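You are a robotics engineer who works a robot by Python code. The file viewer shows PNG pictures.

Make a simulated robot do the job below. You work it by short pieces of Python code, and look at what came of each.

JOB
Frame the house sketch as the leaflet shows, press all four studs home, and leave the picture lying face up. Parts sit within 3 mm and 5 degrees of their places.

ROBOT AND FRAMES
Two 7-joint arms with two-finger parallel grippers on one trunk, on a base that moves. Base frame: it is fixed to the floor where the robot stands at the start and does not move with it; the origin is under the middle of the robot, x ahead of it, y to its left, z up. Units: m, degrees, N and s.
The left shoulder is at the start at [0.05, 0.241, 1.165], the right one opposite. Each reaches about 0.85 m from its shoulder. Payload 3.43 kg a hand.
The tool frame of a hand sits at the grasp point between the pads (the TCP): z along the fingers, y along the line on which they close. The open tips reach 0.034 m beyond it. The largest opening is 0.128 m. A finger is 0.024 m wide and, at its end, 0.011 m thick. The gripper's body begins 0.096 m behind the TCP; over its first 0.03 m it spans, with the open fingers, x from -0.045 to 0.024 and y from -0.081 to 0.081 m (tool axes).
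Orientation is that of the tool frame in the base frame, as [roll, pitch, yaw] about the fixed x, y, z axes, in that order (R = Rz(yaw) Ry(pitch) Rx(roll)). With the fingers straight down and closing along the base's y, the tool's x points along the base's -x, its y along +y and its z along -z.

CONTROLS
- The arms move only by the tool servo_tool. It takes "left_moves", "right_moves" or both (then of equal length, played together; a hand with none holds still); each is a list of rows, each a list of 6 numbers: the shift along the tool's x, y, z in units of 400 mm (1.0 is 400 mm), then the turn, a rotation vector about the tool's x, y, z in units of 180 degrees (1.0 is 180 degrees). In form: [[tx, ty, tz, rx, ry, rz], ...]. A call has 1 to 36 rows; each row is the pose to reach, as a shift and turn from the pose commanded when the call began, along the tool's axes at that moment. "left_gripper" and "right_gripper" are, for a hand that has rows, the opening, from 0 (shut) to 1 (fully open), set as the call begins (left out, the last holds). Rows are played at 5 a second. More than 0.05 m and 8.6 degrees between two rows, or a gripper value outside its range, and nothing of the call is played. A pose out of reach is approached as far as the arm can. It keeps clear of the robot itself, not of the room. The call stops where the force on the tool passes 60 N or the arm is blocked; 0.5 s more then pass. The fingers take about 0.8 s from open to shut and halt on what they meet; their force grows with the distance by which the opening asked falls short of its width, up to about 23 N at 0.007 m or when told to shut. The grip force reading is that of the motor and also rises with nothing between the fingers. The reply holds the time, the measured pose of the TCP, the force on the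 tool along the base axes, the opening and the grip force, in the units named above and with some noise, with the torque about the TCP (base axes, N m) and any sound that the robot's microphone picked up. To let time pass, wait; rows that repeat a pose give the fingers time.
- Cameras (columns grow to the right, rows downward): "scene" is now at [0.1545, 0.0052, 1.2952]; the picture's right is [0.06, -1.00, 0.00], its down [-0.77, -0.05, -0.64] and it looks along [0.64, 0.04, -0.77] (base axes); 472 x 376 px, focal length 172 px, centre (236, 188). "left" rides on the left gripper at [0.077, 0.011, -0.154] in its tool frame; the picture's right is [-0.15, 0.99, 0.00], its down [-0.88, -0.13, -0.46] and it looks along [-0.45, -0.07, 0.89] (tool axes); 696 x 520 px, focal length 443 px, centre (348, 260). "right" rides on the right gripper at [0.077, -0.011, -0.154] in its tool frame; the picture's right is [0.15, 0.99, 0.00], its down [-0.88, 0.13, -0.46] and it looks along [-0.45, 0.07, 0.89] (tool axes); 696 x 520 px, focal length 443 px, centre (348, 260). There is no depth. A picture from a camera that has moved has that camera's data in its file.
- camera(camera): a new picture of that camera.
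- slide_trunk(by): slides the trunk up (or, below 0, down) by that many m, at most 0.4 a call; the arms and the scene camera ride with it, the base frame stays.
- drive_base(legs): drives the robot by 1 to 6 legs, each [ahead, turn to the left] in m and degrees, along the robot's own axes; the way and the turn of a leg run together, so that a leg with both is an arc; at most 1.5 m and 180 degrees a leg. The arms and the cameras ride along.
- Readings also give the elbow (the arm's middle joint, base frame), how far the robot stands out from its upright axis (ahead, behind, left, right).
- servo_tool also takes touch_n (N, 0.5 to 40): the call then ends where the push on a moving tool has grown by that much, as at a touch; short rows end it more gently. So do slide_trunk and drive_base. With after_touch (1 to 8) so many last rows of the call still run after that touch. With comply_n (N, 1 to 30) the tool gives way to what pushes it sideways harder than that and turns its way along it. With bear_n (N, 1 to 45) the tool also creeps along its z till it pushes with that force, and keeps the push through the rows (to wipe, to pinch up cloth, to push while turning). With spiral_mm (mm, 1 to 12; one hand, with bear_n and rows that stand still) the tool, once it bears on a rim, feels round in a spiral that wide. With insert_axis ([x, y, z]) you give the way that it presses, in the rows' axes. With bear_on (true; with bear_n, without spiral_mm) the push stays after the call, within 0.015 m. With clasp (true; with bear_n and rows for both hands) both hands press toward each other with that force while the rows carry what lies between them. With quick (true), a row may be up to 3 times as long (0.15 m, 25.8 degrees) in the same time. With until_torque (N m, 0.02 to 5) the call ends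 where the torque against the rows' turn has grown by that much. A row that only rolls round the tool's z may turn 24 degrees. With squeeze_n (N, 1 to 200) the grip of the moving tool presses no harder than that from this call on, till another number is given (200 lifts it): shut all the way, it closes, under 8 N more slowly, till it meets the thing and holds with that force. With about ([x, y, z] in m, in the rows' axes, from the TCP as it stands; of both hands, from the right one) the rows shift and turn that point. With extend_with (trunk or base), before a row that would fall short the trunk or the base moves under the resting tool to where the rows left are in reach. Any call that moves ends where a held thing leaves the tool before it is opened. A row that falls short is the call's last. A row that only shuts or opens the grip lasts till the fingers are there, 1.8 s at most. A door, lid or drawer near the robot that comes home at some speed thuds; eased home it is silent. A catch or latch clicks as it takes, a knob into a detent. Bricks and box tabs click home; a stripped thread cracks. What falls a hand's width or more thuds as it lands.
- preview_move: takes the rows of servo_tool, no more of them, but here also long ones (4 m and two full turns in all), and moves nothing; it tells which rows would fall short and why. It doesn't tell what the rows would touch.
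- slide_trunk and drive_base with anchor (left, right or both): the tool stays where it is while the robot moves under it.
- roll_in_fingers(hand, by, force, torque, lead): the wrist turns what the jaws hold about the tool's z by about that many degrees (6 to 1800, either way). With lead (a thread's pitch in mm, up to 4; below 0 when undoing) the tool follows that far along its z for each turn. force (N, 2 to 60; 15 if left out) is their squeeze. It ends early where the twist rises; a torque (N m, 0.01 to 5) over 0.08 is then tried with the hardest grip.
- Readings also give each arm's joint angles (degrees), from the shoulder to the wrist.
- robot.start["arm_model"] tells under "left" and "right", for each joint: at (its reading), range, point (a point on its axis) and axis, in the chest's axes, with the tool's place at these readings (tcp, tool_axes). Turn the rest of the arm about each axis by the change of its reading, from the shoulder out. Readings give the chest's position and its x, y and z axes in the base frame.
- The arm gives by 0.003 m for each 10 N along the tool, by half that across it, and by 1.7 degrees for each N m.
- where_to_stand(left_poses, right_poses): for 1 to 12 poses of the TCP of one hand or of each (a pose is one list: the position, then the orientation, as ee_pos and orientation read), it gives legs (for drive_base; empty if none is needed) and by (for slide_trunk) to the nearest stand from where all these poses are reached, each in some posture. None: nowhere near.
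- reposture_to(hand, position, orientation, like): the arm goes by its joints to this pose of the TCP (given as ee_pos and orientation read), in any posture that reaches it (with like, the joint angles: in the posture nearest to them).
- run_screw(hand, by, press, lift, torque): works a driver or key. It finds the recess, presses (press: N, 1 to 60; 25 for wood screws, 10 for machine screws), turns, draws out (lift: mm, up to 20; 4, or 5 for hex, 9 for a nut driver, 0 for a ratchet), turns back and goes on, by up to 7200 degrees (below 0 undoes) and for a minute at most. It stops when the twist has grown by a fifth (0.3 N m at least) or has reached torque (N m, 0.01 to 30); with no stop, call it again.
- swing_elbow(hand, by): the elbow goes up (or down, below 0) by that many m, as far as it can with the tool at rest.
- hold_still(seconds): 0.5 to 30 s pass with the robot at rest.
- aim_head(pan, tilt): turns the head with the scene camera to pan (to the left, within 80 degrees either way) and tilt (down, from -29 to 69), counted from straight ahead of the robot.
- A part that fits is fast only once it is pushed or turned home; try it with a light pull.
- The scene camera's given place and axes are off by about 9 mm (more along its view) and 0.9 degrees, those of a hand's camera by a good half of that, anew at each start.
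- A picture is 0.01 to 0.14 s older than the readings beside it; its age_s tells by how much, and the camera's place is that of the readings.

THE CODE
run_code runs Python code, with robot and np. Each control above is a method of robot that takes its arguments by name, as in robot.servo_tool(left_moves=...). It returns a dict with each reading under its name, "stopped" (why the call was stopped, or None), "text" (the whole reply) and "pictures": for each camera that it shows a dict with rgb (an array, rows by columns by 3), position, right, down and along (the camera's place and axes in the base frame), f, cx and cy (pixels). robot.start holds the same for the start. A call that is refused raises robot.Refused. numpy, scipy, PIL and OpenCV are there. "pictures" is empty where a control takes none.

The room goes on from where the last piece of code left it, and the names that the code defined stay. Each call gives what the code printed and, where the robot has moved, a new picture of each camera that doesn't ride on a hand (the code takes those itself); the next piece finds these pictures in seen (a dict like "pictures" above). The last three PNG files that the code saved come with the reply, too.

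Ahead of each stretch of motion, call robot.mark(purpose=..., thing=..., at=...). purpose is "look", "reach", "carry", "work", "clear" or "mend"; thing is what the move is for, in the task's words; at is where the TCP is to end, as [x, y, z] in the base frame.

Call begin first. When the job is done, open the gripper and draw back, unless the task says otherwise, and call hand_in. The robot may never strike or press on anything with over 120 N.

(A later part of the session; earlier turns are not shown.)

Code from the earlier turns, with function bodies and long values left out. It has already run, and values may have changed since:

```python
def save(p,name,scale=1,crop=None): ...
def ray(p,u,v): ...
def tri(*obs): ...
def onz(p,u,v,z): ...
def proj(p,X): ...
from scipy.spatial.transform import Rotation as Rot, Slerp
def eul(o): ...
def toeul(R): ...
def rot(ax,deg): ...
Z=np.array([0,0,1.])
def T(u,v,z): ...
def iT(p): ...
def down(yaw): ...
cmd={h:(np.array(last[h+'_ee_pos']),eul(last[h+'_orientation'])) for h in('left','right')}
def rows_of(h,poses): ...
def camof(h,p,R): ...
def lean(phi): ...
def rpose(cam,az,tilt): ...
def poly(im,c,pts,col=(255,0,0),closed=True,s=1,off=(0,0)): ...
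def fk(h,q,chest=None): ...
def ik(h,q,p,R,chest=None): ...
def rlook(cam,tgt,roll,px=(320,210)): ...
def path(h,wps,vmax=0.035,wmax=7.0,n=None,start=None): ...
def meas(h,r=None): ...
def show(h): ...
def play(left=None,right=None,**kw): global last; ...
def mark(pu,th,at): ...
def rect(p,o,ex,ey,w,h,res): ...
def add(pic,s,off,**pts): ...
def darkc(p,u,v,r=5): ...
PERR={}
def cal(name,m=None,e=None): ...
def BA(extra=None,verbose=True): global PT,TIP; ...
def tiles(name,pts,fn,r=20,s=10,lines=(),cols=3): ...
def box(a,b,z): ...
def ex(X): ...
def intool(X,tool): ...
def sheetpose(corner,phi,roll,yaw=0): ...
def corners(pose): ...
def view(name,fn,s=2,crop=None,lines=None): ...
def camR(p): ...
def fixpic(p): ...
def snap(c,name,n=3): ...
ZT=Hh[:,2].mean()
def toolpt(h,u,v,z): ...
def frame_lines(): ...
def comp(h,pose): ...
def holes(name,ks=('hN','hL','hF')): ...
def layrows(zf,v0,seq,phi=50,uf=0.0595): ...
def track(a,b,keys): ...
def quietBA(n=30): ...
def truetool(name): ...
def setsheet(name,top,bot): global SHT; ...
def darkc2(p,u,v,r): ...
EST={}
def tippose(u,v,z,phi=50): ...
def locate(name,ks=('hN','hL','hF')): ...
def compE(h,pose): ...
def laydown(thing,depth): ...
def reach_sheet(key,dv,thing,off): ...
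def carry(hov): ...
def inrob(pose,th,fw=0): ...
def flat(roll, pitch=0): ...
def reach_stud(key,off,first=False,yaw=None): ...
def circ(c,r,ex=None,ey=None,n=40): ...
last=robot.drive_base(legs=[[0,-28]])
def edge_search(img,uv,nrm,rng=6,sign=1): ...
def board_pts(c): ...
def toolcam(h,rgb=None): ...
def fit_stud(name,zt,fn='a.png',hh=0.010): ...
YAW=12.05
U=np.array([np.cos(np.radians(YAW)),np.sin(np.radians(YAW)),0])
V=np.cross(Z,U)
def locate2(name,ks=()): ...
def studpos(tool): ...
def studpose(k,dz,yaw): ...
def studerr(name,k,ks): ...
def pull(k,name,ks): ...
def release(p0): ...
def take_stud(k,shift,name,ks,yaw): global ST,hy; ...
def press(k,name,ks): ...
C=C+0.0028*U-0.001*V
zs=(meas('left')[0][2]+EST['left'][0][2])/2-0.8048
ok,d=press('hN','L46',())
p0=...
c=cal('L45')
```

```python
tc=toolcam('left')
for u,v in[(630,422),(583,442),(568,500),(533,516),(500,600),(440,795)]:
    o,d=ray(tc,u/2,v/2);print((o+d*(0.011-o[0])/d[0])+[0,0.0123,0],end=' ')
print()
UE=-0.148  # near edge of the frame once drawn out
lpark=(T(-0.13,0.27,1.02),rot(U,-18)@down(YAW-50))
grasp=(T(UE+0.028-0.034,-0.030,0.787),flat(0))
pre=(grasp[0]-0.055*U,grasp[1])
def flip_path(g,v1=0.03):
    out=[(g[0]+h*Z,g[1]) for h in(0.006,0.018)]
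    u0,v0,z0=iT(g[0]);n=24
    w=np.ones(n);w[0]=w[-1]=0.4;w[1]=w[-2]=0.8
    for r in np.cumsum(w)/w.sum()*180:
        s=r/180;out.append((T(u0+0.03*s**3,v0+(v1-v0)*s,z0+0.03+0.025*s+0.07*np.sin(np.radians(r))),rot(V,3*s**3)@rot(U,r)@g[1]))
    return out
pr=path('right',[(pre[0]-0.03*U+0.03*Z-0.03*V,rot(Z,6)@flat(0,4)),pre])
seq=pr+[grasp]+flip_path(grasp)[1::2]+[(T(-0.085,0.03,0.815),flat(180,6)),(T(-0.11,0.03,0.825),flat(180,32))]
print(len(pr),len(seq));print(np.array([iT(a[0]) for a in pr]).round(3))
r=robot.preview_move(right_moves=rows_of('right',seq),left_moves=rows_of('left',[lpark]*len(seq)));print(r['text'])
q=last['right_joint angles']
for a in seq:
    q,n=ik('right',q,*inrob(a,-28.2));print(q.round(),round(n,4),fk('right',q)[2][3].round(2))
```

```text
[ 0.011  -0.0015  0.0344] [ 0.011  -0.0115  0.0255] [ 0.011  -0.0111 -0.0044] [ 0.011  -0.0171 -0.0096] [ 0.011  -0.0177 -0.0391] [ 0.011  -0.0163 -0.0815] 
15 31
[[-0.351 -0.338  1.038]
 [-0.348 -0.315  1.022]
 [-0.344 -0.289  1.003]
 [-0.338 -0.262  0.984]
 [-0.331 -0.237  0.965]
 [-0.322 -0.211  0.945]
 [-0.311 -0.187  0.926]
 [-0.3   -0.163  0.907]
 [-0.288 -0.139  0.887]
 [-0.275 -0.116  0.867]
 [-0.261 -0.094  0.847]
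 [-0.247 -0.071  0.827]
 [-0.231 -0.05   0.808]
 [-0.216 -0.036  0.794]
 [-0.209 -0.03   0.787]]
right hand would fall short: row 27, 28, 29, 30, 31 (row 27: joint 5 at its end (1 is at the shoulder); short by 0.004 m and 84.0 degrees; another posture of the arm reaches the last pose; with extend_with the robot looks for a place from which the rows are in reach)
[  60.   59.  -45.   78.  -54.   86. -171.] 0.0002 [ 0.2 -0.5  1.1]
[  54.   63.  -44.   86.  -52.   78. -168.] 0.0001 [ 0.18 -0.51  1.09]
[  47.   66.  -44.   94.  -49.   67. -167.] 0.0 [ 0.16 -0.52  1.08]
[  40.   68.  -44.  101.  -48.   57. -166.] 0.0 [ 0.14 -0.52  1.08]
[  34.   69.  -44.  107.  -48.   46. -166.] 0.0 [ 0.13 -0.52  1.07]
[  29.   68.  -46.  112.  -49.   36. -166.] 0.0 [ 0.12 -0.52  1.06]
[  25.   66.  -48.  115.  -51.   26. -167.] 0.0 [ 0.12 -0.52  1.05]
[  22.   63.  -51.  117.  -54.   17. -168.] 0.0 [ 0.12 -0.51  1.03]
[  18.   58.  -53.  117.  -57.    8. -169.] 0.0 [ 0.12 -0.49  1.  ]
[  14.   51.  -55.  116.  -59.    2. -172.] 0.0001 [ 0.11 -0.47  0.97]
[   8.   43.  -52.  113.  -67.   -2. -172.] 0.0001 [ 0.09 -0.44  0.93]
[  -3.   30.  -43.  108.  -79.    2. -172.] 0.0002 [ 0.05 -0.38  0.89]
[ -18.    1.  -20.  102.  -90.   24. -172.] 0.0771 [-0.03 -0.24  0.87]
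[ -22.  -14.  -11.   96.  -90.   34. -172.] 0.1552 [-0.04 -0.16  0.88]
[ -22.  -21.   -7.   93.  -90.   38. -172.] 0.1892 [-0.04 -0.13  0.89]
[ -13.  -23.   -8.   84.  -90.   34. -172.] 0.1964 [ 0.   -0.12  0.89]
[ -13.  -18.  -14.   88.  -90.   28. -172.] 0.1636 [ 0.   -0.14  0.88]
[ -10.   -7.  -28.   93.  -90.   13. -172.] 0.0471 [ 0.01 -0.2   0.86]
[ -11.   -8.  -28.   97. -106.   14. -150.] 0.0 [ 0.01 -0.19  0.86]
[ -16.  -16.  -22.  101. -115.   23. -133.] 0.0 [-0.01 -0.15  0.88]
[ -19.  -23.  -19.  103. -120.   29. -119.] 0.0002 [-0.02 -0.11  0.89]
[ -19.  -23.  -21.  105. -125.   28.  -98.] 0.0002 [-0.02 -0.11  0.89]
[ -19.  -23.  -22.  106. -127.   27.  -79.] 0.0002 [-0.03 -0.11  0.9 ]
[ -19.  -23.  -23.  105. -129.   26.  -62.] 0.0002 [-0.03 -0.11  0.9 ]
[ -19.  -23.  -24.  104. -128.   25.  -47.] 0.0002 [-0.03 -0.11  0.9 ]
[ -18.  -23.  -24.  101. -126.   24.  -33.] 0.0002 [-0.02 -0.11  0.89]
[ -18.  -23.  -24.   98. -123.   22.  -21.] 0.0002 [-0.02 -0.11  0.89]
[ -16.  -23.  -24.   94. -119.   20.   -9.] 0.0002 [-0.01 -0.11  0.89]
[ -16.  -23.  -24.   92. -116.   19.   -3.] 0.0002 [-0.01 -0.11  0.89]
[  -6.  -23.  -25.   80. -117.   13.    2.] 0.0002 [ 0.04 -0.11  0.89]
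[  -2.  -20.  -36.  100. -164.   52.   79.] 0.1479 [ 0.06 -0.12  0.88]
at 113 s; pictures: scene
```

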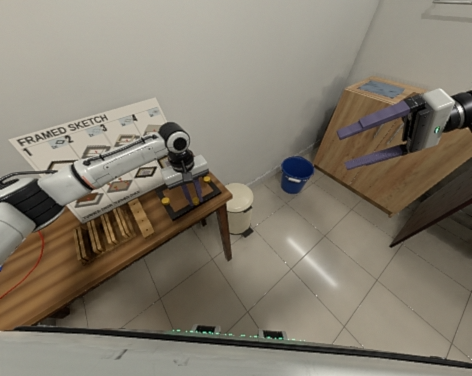

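```python
def flip_path(g,sg,v1):
    out=[(g[0]+h*Z,g[1]) for h in(0.006,0.018)]
    u0,v0,z0=iT(g[0]);n=24
    w=np.ones(n);w[0]=w[-1]=0.4;w[1]=w[-2]=0.8
    for r in np.cumsum(w)/w.sum()*180:
        s=r/180;out.append((T(u0+0.04*s**3,v0+(v1-v0)*s,z0+0.03+0.025*s+0.07*np.sin(np.radians(r))),rot(V,3*s**3)@rot(U,sg*r)@g[1]))
    return out
st=(cmd['left'][0]-0.067*U,cmd['left'][1])
for sg in(1,-1):
    grasp=(T(UE+0.028-0.034,-sg*0.030,0.787),flat(0));pre=(grasp[0]-0.05*U,grasp[1])
    pr=path('left',[(st[0]+0.02*Z,st[1]),(T(-0.19,-sg*0.015,0.84),rot(V,-45)@down(YAW-60)),pre],start=st)
    seq=[st]+pr[1::2]+[pre,grasp]+flip_path(grasp,sg,sg*0.03+0.008)[1::2]+[(T(-0.085,sg*0.03+0.008,0.815),flat(180,6)),(T(-0.09,sg*0.03+0.008,0.82),flat(180,20)),(T(-0.11,sg*0.03+0.008,0.825),flat(180,32)),(T(-0.19,sg*0.03+0.008,0.88),flat(180,32))]
    r=robot.preview_move(left_moves=rows_of('left',seq));print(sg,len(seq),r['text'])
    q=last['left_joint angles']
    for i,a in enumerate(seq):
        q,n=ik('left',q,*inrob(a,-28.2))
        if i%3==0 or i>len(seq)-4: print(i,q.round(),round(n,4),iT(rot(Z,-28.2)@fk('left',q)[2][3]).round(2))
```

```text
1 30 left hand would fall short: row 9, 10, 11, 12, 13, 14, 15, 16, 17, 18, 19, 20, 21, 22, 23, 24, 25, 26, 27, 28, 29, 30 (row 9: the arm would meet the robot's body; short by 0.003 m and 3.0 degrees; the last pose is in reach with the trunk moved by 0.05 m; with extend_with the robot looks for a place from which the rows are in reach)
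0 [ 64.  31. -73.  97.  68. -95.  96.] 0.0 [-0.09  0.3   1.05]
3 [  71.   22.  -86.  105.   56. -104.   88.] 0.0 [-0.1   0.24  1.07]
6 [  75.    4. -110.  104.   42. -115.   81.] 0.0002 [-0.14  0.16  1.08]
9 [  69.  -23. -147.   72.   51. -115.   75.] 0.0364 [-0.26  0.08  1.05]
12 [  64.  -21. -147.   64.   39. -115.   65.] 0.0301 [-0.26  0.1   1.03]
15 [  80.  -23. -147.   82.   55. -115.   48.] 0.0443 [-0.25  0.07  1.1 ]
18 [  91.  -23. -147.   94.   64. -115.    6.] 0.0345 [-0.24  0.07  1.16]
21 [  92.  -23. -147.   98.   64. -115.  -39.] 0.0377 [-0.24  0.07  1.16]
24 [  84.  -16. -147.   96.   54. -115.  -89.] 0.0505 [-0.21  0.09  1.12]
27 [  86.    0. -141.  102.   43. -108. -108.] 0.0001 [-0.15  0.14  1.13]
28 [  90.    5. -135.  109.   47. -102. -111.] 0.0001 [-0.13  0.16  1.15]
29 [  91.   -2. -124.  117.   58. -115. -106.] 0.0002 [-0.15  0.13  1.16]
-1 30 left hand would fall short: row 10, 11, 12, 13, 14, 15, 16, 17, 18, 19, 20, 21, 22, 23, 24, 25, 26, 27, 28, 29, 30 (row 10: the arm would meet the robot's body; short by 0.018 m and 15.0 degrees; the last pose is in reach with the trunk moved by 0.05 m; with extend_with the robot looks for a place from which the rows are in reach)
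0 [ 64.  31. -73.  97.  68. -95.  96.] 0.0 [-0.09  0.3   1.05]
3 [  70.   24.  -86.  108.   56. -105.   89.] 0.0 [-0.09  0.25  1.07]
6 [  77.    7. -114.  112.   44. -115.   87.] 0.0002 [-0.13  0.17  1.09]
9 [  72.  -23. -147.   85.   58. -115.   87.] 0.0551 [-0.26  0.08  1.06]
12 [  67.  -19. -147.   79.   46. -115.   78.] 0.0805 [-0.24  0.1   1.04]
15 [  82.  -23. -147.   91.   60. -115.  109.] 0.0705 [-0.25  0.07  1.11]
18 [  91.  -23. -147.   96.   65. -115.  156.] 0.0385 [-0.24  0.07  1.16]
21 [  77.   -9. -133.   95.   32. -115.  172.] 0.1491 [-0.19  0.11  1.09]
24 [  23.    4.  -70.   84.  -64. -108.  172.] 0.0002 [-0.27  0.27  0.89]
27 [  3. -15. -31.  89. -78. -75. 164.] 0.0 [-0.41  0.26  0.87]
28 [  1. -20. -28.  97. -69. -79. 152.] 0.0001 [-0.43  0.25  0.88]
29 [ -3. -23. -42. 104. -76. -92. 150.] 0.0002 [-0.46  0.25  0.89]
at 113 s; pictures: scene
```

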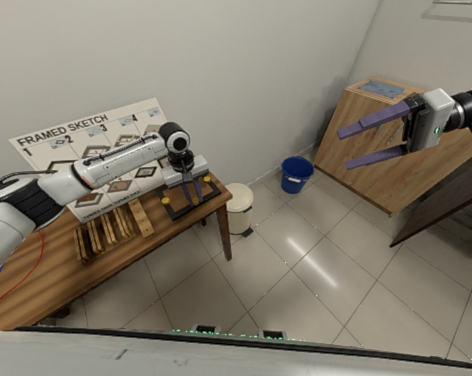

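```python
def approach(pre0,extra,n=None,pitch=-6):
    pr=path('right',[(pre0[0]-0.03*U+0.03*Z-0.03*V,rot(Z,6)@flat(0,pitch)),pre0],n=n)
    n=len(pr);w=np.ones(n);w[0]=0.45;w[-1]=0.35;w[1]=0.85;w[-2]=0.75
    return [(p,R@rot(Z,extra*s)) for (p,R),s in zip(pr,np.cumsum(w)/w.sum())]
for sg in(1,-1):
    grasp=(T(UE+0.028-0.034,-sg*0.030,0.787),flat(180));pre0=(grasp[0]-0.05*U,flat(0))
    pr=approach(pre0,180,24);v1=sg*0.03+0.008
    print(max(np.degrees(Rot.from_matrix(a[1]@b[1].T).magnitude()) for a,b in zip(pr,pr[1:])))
    seq=pr[1::2]+[grasp]+flip_path(grasp,sg,v1)[1::2]+[(T(-0.085,v1,0.815),flat(0,6)),(T(-0.09,v1,0.82),flat(0,20)),(T(-0.11,v1,0.825),flat(0,32)),(T(-0.19,v1,0.88),flat(0,32))]
    r=robot.preview_move(right_moves=rows_of('right',seq),left_moves=rows_of('left',[lpark]*len(seq)));print(sg,len(seq),r['text'])
    q=last['right_joint angles']
    for i,a in enumerate(seq):
        q,n=ik('right',q,*inrob(a,-28.2))
        if i%3==0 or i>len(seq)-5: print(i,q.round(),round(n,4),iT(rot(Z,-28.2)@fk('right',q)[2][3]).round(2))
```

```text
9.697402950336645
1 30 right hand would fall short: row 11, 12, 13, 14, 15, 16, 17, 18, 19, 20, 21, 22, 23, 24, 25, 26, 27, 28, 29, 30 (row 11: joint 5, 7 at its end (1 is at the shoulder); short by 0.013 m and 97.0 degrees; another posture of the arm reaches the last pose; with extend_with the robot looks for a place from which the rows are in reach)
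0 [  58.   60.  -45.   78.  -50.   84. -164.] 0.0 [-0.74 -0.31  1.09]
3 [  30.   66.  -46.   98.  -23.   50. -139.] 0.0001 [-0.8  -0.28  1.06]
6 [  13.   53.  -49.  105.   -0.   29. -126.] 0.0 [-0.79 -0.24  0.98]
9 [   0.   28.  -49.   97.   18.   20. -115.] 0.0 [-0.76 -0.13  0.89]
12 [   1.    6.  -45.   84.   27.   11. -111.] 0.0 [-0.68 -0.05  0.86]
15 [  -5.    2.  -38.   97.   37.   -3. -102.] 0.0 [-0.69 -0.01  0.86]
18 [-15. -14. -28. 105.  48. -20. -83.] 0.0 [-0.67  0.08  0.88]
21 [-19. -23. -25. 103.  51. -24. -46.] 0.0002 [-0.66  0.13  0.9 ]
24 [-15. -23. -26.  92.  61. -18.  -8.] 0.0002 [-0.64  0.12  0.89]
26 [ -7. -23. -27.  80.  63. -12.   2.] 0.0002 [-0.61  0.09  0.89]
27 [ -6. -23. -31.  89.  -0. -28.  66.] 0.0002 [-0.61  0.09  0.89]
28 [ -4. -23. -35.  96. -10. -49.  77.] 0.0002 [-0.6   0.08  0.89]
29 [-14. -18. -40. 120. -11. -61.  75.] 0.0 [-0.66  0.1   0.88]
9.72825322792627
-1 30 right hand would fall short: row 11, 12, 13, 14, 15, 16, 17, 18, 19, 20, 21, 22, 23 (row 11: joint 5, 7 at its end (1 is at the shoulder); short by 0.015 m and 109.0 degrees; another posture of the arm reaches the last pose; with extend_with the robot looks for a place from which the rows are in reach)
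0 [  57.   61.  -44.   79.  -49.   83. -164.] 0.0001 [-0.74 -0.31  1.09]
3 [  27.   67.  -46.  103.  -21.   47. -141.] 0.0001 [-0.81 -0.28  1.06]
6 [   9.   51.  -50.  110.    0.   24. -130.] 0.0 [-0.8  -0.23  0.97]
9 [  -5.   23.  -49.  100.   17.   17. -122.] 0.0 [-0.76 -0.09  0.88]
12 [  -5.   -1.  -45.   83.   25.   11. -118.] 0.0 [-0.68  0.    0.86]
15 [  -9.   -3.  -40.   97.   11.   -2. -134.] 0.0 [-0.69  0.02  0.86]
18 [  -5.    0.  -43.  105.  -12.  -11. -156.] 0.0 [-0.69 -0.    0.86]
21 [   4.    6.  -49.  103.  -34.  -16. -172.] 0.0001 [-0.67 -0.06  0.86]
24 [  22.   14.  -69.   93.  -61.  -26. -172.] 0.0002 [-0.63 -0.14  0.89]
26 [  32.   10.  -78.   81.  -62.  -29. -170.] 0.0 [-0.58 -0.15  0.91]
27 [  60.   11. -106.   90.  -22.  -46. -172.] 0.0002 [-0.51 -0.22  1.01]
28 [  76.    9. -117.   97.    2.  -49. -172.] 0.0002 [-0.47 -0.23  1.09]
29 [  83.   18. -117.  121.    3.  -61. -172.] 0.0002 [-0.51 -0.27  1.12]
at 113 s; pictures: scene
```

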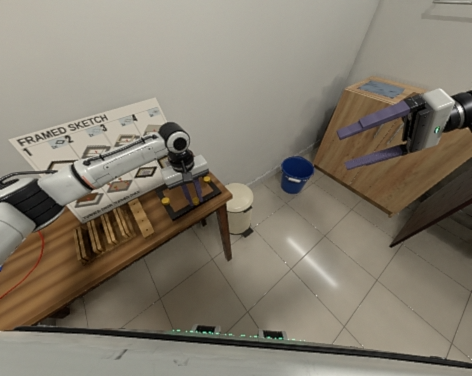

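```python
def rows_of(h,poses):
    p0,R0=cmd[h];out=[];prev=np.zeros(3)
    for p,R in poses:
        r=Rot.from_matrix(R0.T@R).as_rotvec();a=np.linalg.norm(r)
        if a>1e-6: r=min([r,r*(a-2*np.pi)/a],key=lambda x:np.linalg.norm(x-prev))
        prev=r;out.append(list(map(float,np.r_[R0.T@(p-p0)/0.4,r/np.pi])))
    return out
for r0,sg in((0,1),(180,1),(180,-1)):
    grasp=(T(UE+0.028-0.034,-sg*0.030,0.787),flat(r0));pre0=(grasp[0]-0.05*U,flat(0))
    pr=approach(pre0,r0,24,pitch=4 if r0==0 else -6);v1=sg*0.03+0.008;r1=r0+180
    seq=pr[1::2]+[grasp]+flip_path(grasp,sg,v1)[1::2]+[(T(-0.085,v1,0.815),flat(r1,6)),(T(-0.09,v1,0.82),flat(r1,20)),(T(-0.11,v1,0.825),flat(r1,32)),(T(-0.19,v1,0.88),flat(r1,32))]
    r=robot.preview_move(right_moves=rows_of('right',seq),left_moves=rows_of('left',[lpark]*len(seq)));print(r0,sg,len(seq),r['text'])
```

```text
0 1 30 every row is in reach
180 1 30 right hand would fall short: row 14, 29, 30 (row 14: the arm would meet the robot's body; short by 0.005 m and 0.0 degrees; another posture of the arm reaches the last pose; with extend_with the robot looks for a place from which the rows are in reach)
180 -1 30 right hand would fall short: row 11, 18, 19, 20, 21, 22, 23, 24, 25, 26, 27, 28, 29, 30 (row 11: the arm would meet the robot's body; short by 0.022 m and 9.0 degrees; another posture of the arm reaches the last pose; with extend_with the robot looks for a place from which the rows are in reach)
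at 113 s; pictures: scene
```

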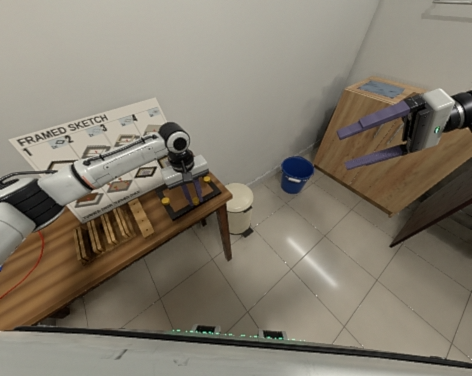

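```python
p,R=p0
ts=[(p-0.067*s*U+h*Z,R) for s,h in[(.05,.003),(.17,.002),(.35,.002),(.55,.002),(.74,.002),(.89,.002),(.97,.001),(1,0)]]
mark('carry','framed picture',ts[-1][0]);play(ts)
snap('left','L48');C1=C.copy();C=C1-0.0655*U-0.0005*V
e=locate2('L48');FC=C-(e[0]-meas('left')[0])*[1,1,0];view('L48','l.png',1.5,lines=frame_lines());C=C1;print('frame centre',iT(FC))
```

```text
t 114.5 stopped: None
  | left joints allow a turn about the tool's z of: [270.0, -90.0]
left T [-0.1311  0.0003  0.829 ] err mm [ 0.9  1.5 -1.4] deg [ 0.02 -0.2   0.1 ] F [0.5, 1.1, 0.4] tq [0.02, -0.16, 0.01] gap 0.0246 gf 22.6 q [ 63.  31. -73.  97.  67. -95.  96.]
L48 corr mm [-2.3 -0.5  1.1] frame yaw 0.11 n [0 7 9 3] 0 rms 0.05
frame centre [-0.0632  0.      0.    ]
at 115 s; pictures: scene, l.png
```

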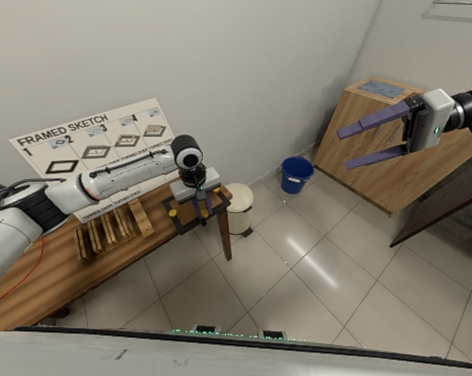

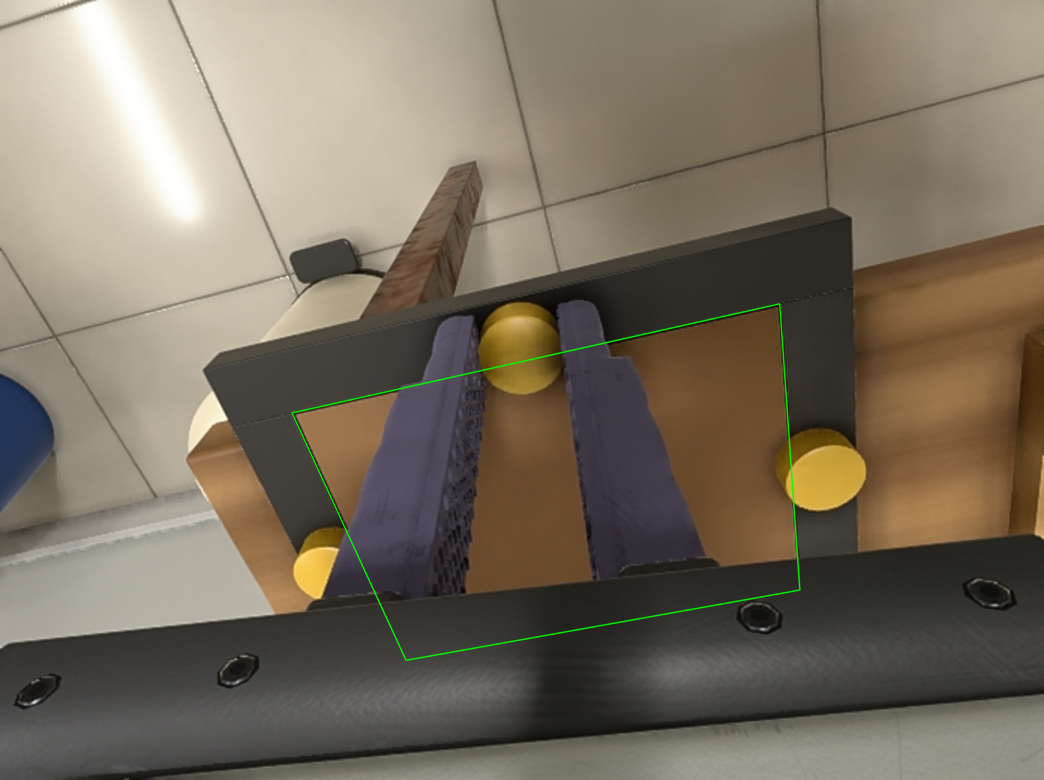

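```python
UE=-0.1458
lpark=(T(-0.10,0.26,0.98),rot(U,-18)@down(YAW-50))
c=camof('left',*lpark);print(proj(c,np.array(box(.083,.103,.8))))
grasp=(T(UE+0.029-0.034,-0.030,0.787),flat(0));pre=(grasp[0]-0.05*U,grasp[1])
pr=path('right',[(pre[0]-0.03*U+0.03*Z-0.03*V,rot(Z,6)@flat(0,4)),pre],n=18)
p,R=cmd['left'];plf=path('left',[(p+0.03*Z,R),(p+0.08*Z+0.05*V,R),lpark],n=18)
seq=pr+[grasp]+flip_path(grasp,1,0.033)[1::2]+[(T(-0.085,0.033,0.815),flat(180,6)),(T(-0.11,0.033,0.825),flat(180,32))]
t=robot.preview_move(right_moves=rows_of('right',seq),left_moves=rows_of('left',plf+[lpark]*(len(seq)-18)))['text'];assert t.startswith('every'),t
mark('clear','stud',p);play([cmd['left']],left_gripper=0.33)
mark('reach','framed picture',pre[0]);play(plf,pr,left_gripper=0.6,right_gripper=0.33)
print(last['right_elbow'],last['chest position'])
snap('left','L49');snap('right','R49')
fl=[([x+FC-C for x in box(.0826,.1026,z)],(0,255,0)) for z in(ZT,ZT-0.013)]
view('L49','l.png',2);view('R49','r.png',2,lines=fl)
```

```text
[[452.4589 313.372 ]
 [350.157  392.2975]
 [234.4123 338.6785]
 [309.0381 234.5946]]
Traceback (most recent call last):
  File "code68", line 9, in <module>
    t=robot.preview_move(right_moves=rows_of('right',seq),left_moves=rows_of('left',plf+[lpark]*(len(seq)-18)))['text'];assert t.startswith('every'),t
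                                                                                                                               ~~~~~~~~~~~~^^^^^^^^^
AssertionError: right hand would fall short: row 30 (row 30: the arm would meet the robot's body; short by 0.014 m and 15.0 degrees; another posture of the arm reaches the last pose; with extend_with the robot looks for a place from which the rows are in reach)
at 115 s; pictures: scene
```

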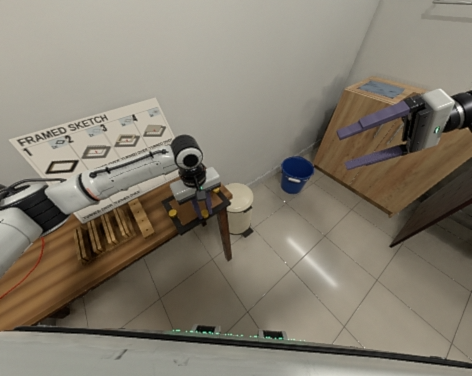

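```python
def flip_path(g,v1,vm,um,yawm=0,pm=0):
    out=[(g[0]+h*Z,g[1]) for h in(0.006,0.018)]
    u0,v0,z0=iT(g[0]);n=24
    w=np.ones(n);w[0]=w[-1]=0.4;w[1]=w[-2]=0.8
    for r in np.cumsum(w)/w.sum()*180:
        s=r/180;b=np.sin(np.radians(r))
        out.append((T(u0+0.06*s**2+um*b,v0+(v1-v0)*s**2+vm*b,z0+0.03+0.025*s+0.07*b),rot(Z,yawm*b)@rot(V,4*s**3+pm*b)@rot(U,r)@g[1]))
    return out
for args in[(0.03,0,0),(0.03,-0.03,0),(0.03,-0.03,0.03),(0.03,-0.03,0.03,-10),(0.03,0,0.03,10),(0.04,-0.02,0.02),(0.02,-0.02,0.02),(0.03,-0.05,0.02)]:
    v1=args[0]
    seq=pr[1::3]+[pre,grasp]+flip_path(grasp,*args)[1:]+[(T(-0.085,v1,0.815),flat(180,6)),(T(-0.09,v1,0.82),flat(180,20)),(T(-0.11,v1,0.825),flat(180,32))]
    print(args,len(seq),robot.preview_move(right_moves=rows_of('right',seq),left_moves=rows_of('left',[lpark]*len(seq)))['text'])
```

```text
(0.03, 0, 0) 36 every row is in reach
(0.03, -0.03, 0) 36 right hand would fall short: row 28 (row 28: the arm would meet the robot's body; short by 0.011 m and 8.0 degrees; another posture of the arm reaches the last pose; with extend_with the robot looks for a place from which the rows are in reach)
(0.03, -0.03, 0.03) 36 right hand would fall short: row 27 (row 27: the arm would meet the robot's body; short by 0.004 m and 4.0 degrees; another posture of the arm reaches the last pose; with extend_with the robot looks for a place from which the rows are in reach)
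(0.03, -0.03, 0.03, -10) 36 every row is in reach
(0.03, 0, 0.03, 10) 36 right hand would fall short: row 29 (row 29: the arm would meet the robot's body; short by 0.004 m and 4.0 degrees; another posture of the arm reaches the last pose; with extend_with the robot looks for a place from which the rows are in reach)
(0.04, -0.02, 0.02) 36 every row is in reach
(0.02, -0.02, 0.02) 36 right hand would fall short: row 27 (row 27: the arm would meet the robot's body; short by 0.004 m and 4.0 degrees; another posture of the arm reaches the last pose; with extend_with the robot looks for a place from which the rows are in reach)
(0.03, -0.05, 0.02) 36 every row is in reach
at 115 s; pictures: scene
```

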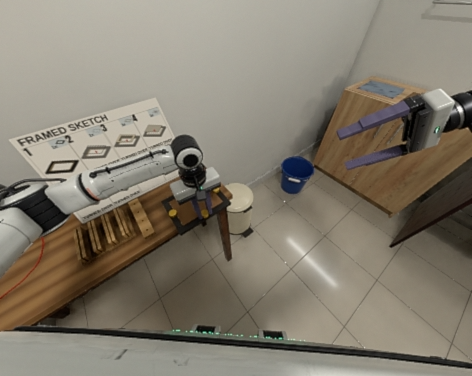

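```python
t=robot.preview_move(right_moves=rows_of('right',pr+[grasp]),left_moves=rows_of('left',plf+[lpark]))['text'];assert t.startswith('every'),t
mark('clear','stud',cmd['left'][0]);play([cmd['left']],left_gripper=0.33)
mark('reach','framed picture',pre[0]);play(plf,pr,left_gripper=1.0,right_gripper=0.33)
print(last['right_elbow'],last['chest position'])
snap('left','L49');snap('right','R49')
fl=[([x+FC-C for x in box(.0826,.1026,z)],(0,255,0)) for z in(ZT,ZT-0.013)]
view('L49','l.png',2);view('R49','r.png',2,lines=fl)
```

```text
t 115.3 stopped: None
  | left joints allow a turn about the tool's z of: [270.0, -90.0]
left T [-0.1337 -0.0012  0.8291] err mm [-1.8  0.1 -1.3] deg [0.17 0.32 0.1 ] F [-0.3, 0.3, 0.5] tq [0.0, -0.03, 0.0] gap 0.0424 gf 0.1 q [ 63.  31. -73.  96.  68. -95.  96.]
t 119.5 stopped: None
  | left joints allow a turn about the tool's z of: [190.0, -150.0]
  | right joints allow a turn about the tool's z of: [320.0, -60.0]
left T [-0.1     0.2615  0.979 ] err mm [ 0.   1.5 -1. ] deg [-0.12  0.33 -0.14] F [0.3, -0.4, -0.6] tq [-0.03, -0.04, 0.02] gap 0.128 gf 0.0 q [ 66. 104. -62. 134. 104. -73.  20.]
right T [-0.2027 -0.0328  0.7862] err mm [-1.9 -2.8 -0.8] deg [ 0.02 -0.1  -0.05] F [0.4, -0.2, 0.2] tq [0.01, 0.0, 0.01] gap 0.0425 gf 0.1 q [  13.   23.  -71.   91.  -99.  -29. -146.]
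[-0.0578, -0.365, 0.8894] [-0.001, 0.0007, 1.1679]
at 120 s; pictures: scene, l.png, r.png
```

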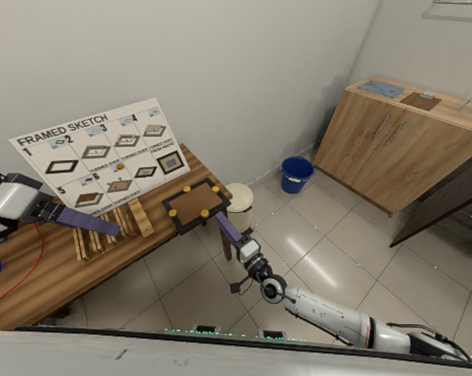

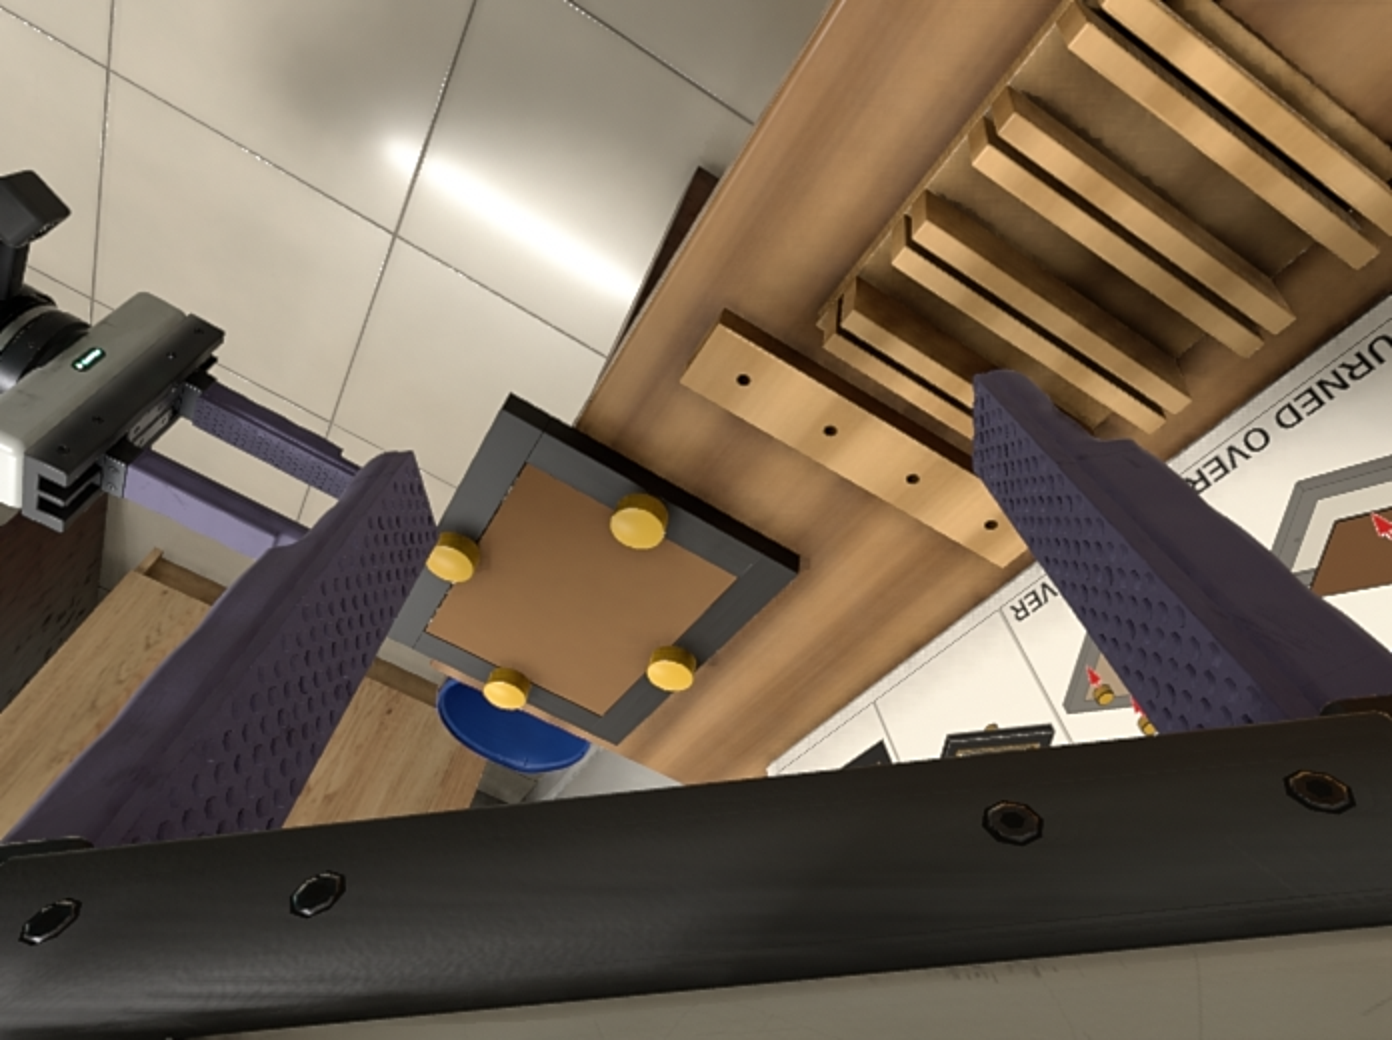

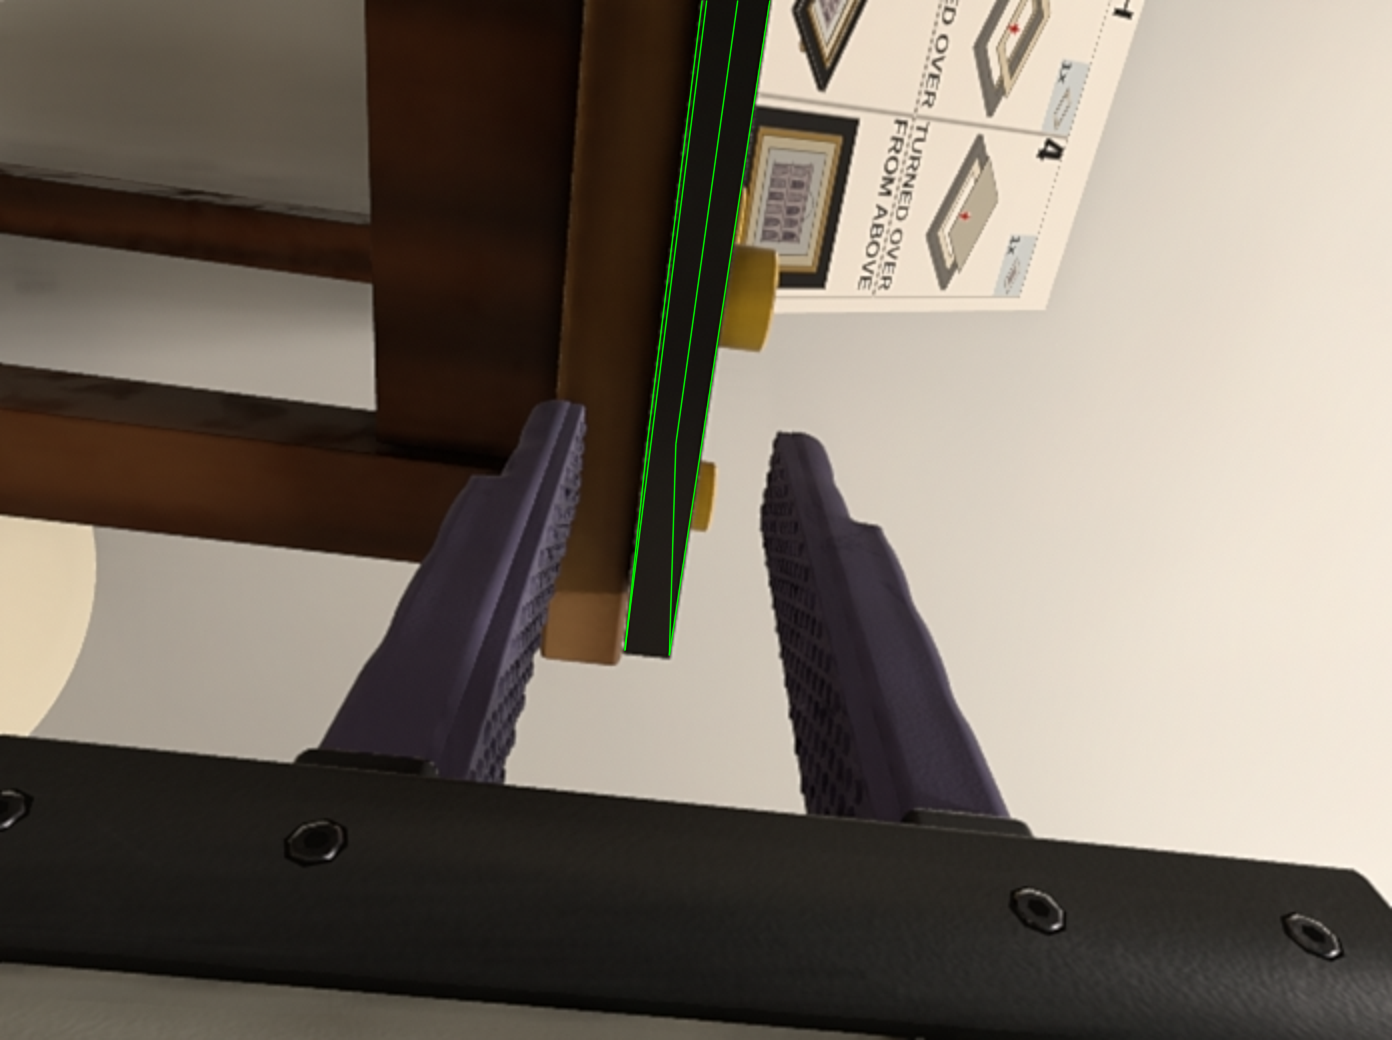

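```python
c=cal('R49');o,d=ray(c,750/2,298/2);sv=iT(o+d*(-0.131-iT(o)[0])/(d@U));print('near stud',sv)
assert abs(sv[1])<0.0025
g=comp('right',(grasp[0]+0.0005*Z+(sv[1]-0.0005)*V-0.0005*U,grasp[1]))
ps=[(g[0]-x*U,g[1]) for x in(0.04,0.024,0.011,0.003,0)]
for args in[(0.03,0,0),(0.04,-0.02,0.02),(0.035,-0.01,0.01,-5)]:
    v1=args[0];seq=ps+flip_path(g,*args)+[(T(-0.085,v1,0.815),flat(180,6)),(T(-0.09,v1,0.82),flat(180,20)),(T(-0.11,v1,0.825),flat(180,32)),(T(-0.19,v1,0.88),flat(180,32))]
    print(args,robot.preview_move(right_moves=rows_of('right',seq))['text'])
mark('reach','framed picture',g[0]);play(right=ps)
play(right=[g],right_gripper=0.0);GF=meas('right')
snap('left','L50');snap('right','R50');view('L50','l.png',1.5);view('R50','r.png',2,lines=fl)
```

```text
near stud [-0.131  -0.0006  0.8011]
(0.03, 0, 0) every row is in reach
(0.04, -0.02, 0.02) every row is in reach
(0.035, -0.01, 0.01, -5) every row is in reach
t 121.0 stopped: None
  | right joints allow a turn about the tool's z of: [320.0, -60.0]
right T [-0.1496 -0.0299  0.7871] err mm [-0.2 -1.6 -1.2] deg [ 0.12 -0.08 -0.1 ] F [0.9, 0.2, -0.1] tq [-0.01, -0.01, 0.04] gap 0.0425 gf 0.0 q [  18.   16.  -70.   83.  -98.  -27. -146.]
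t 121.9 stopped: None
  | right joints allow a turn about the tool's z of: [320.0, -60.0]
right T [-0.1496 -0.0298  0.7867] err mm [-0.1 -1.5 -1.6] deg [ 0.14 -0.17 -0.1 ] F [0.0, -0.4, 0.1] tq [0.01, -0.02, 0.02] gap 0.0136 gf 22.9 q [  18.   16.  -70.   83.  -98.  -27. -146.]
at 122 s; pictures: scene, l.png, r.png
```

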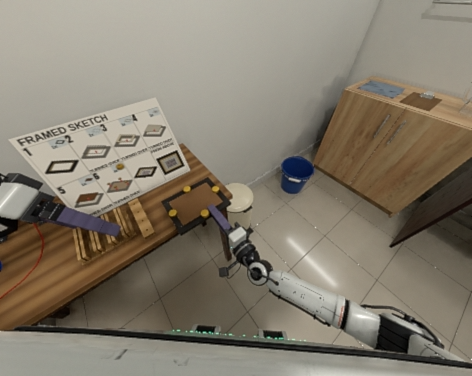

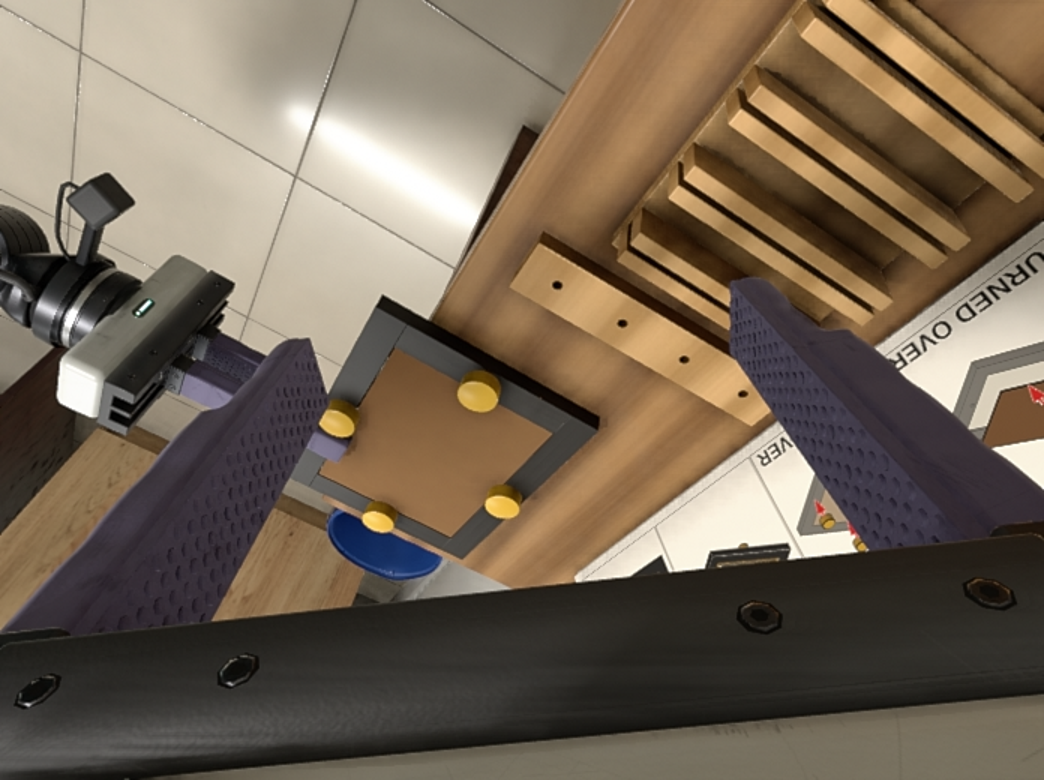

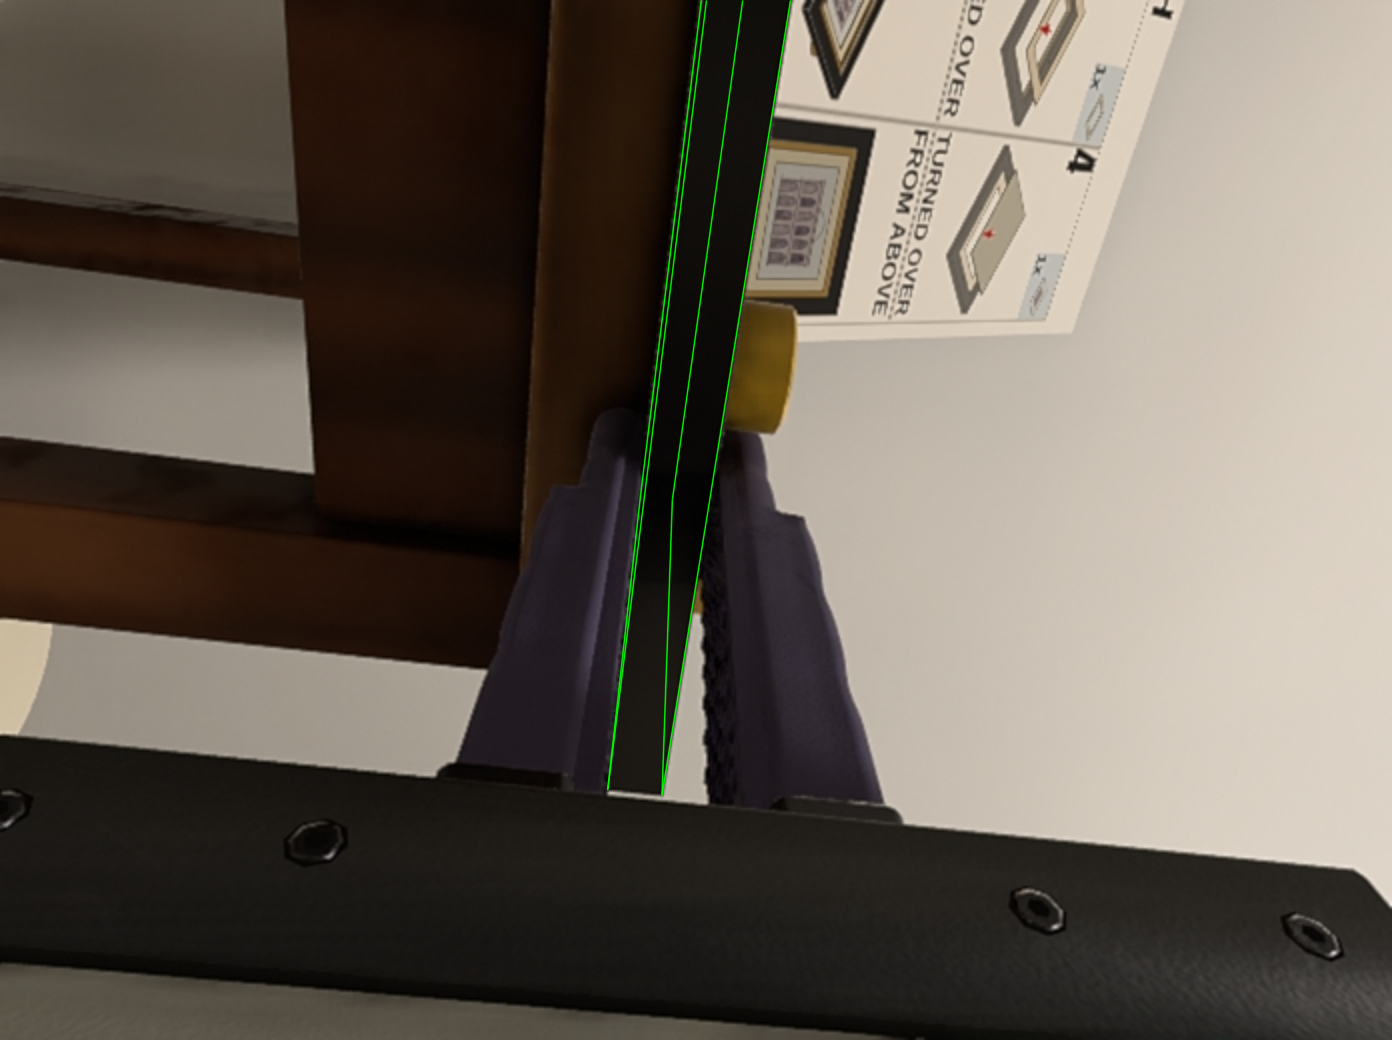

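```python
FP=flip_path(g,0.04,-0.01,0.0)
# the picture's corners in the tool
FK=np.array([intool(x+FC-C,GF) for z in(ZT+0.011,ZT-0.015) for x in box(.0826,.1026,z)])
for a in FP[::2]+FP[-1:]:
    q=iT(a[0]+FK@a[1].T);print(q.min(0).round(3),q.max(0).round(3))
t=robot.preview_move(right_moves=rows_of('right',FP+[(T(-0.085,.04,0.815),flat(180,6)),(T(-0.11,.04,0.825),flat(180,32))]))['text'];assert t.startswith('every'),t
mark('carry','framed picture',FP[-1][0])
play(right=FP[:6])
snap('left','L51');snap('right','R51');view('L51','l.png',1.5)
m=meas('right');view('R51','r.png',2,lines=[(m[0]+FK[i:i+4]@m[1].T,(0,255,0)) for i in(0,4)])
```

```text
[-0.146 -0.101  0.785] [0.02  0.104 0.812]
[-0.146 -0.102  0.81 ] [0.02  0.104 0.848]
[-0.145 -0.105  0.812] [0.02  0.099 0.899]
[-0.144 -0.102  0.814] [0.022 0.084 0.95 ]
[-0.141 -0.091  0.817] [0.024 0.062 0.991]
[-0.138 -0.074  0.821] [0.028 0.034 1.019]
[-0.134 -0.052  0.825] [0.033 0.003 1.033]
[-0.129 -0.054  0.825] [0.039 0.001 1.033]
[-0.123 -0.08   0.822] [0.046 0.028 1.022]
[-0.116 -0.099  0.819] [0.053 0.053 0.996]
[-0.108 -0.109  0.817] [0.062 0.076 0.958]
[-0.099 -0.107  0.815] [0.07  0.096 0.91 ]
[-0.089 -0.096  0.814] [0.078 0.11  0.862]
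[-0.087 -0.093  0.814] [0.08  0.113 0.851]
t 123.6 stopped: None
  | right joints allow a turn about the tool's z of: [100.0, -70.0]
right T [-0.1486 -0.0325  0.8526] err mm [-0.4 -1.2  0.4] deg [-0.16 -0.3  -0.22] F [-0.4, 0.0, -3.6] tq [-0.14, 0.21, -0.01] gap 0.0136 gf 22.5 q [  13.   16.  -60.   97.  -73.  -19. -151.]
at 124 s; pictures: scene, l.png, r.png
```

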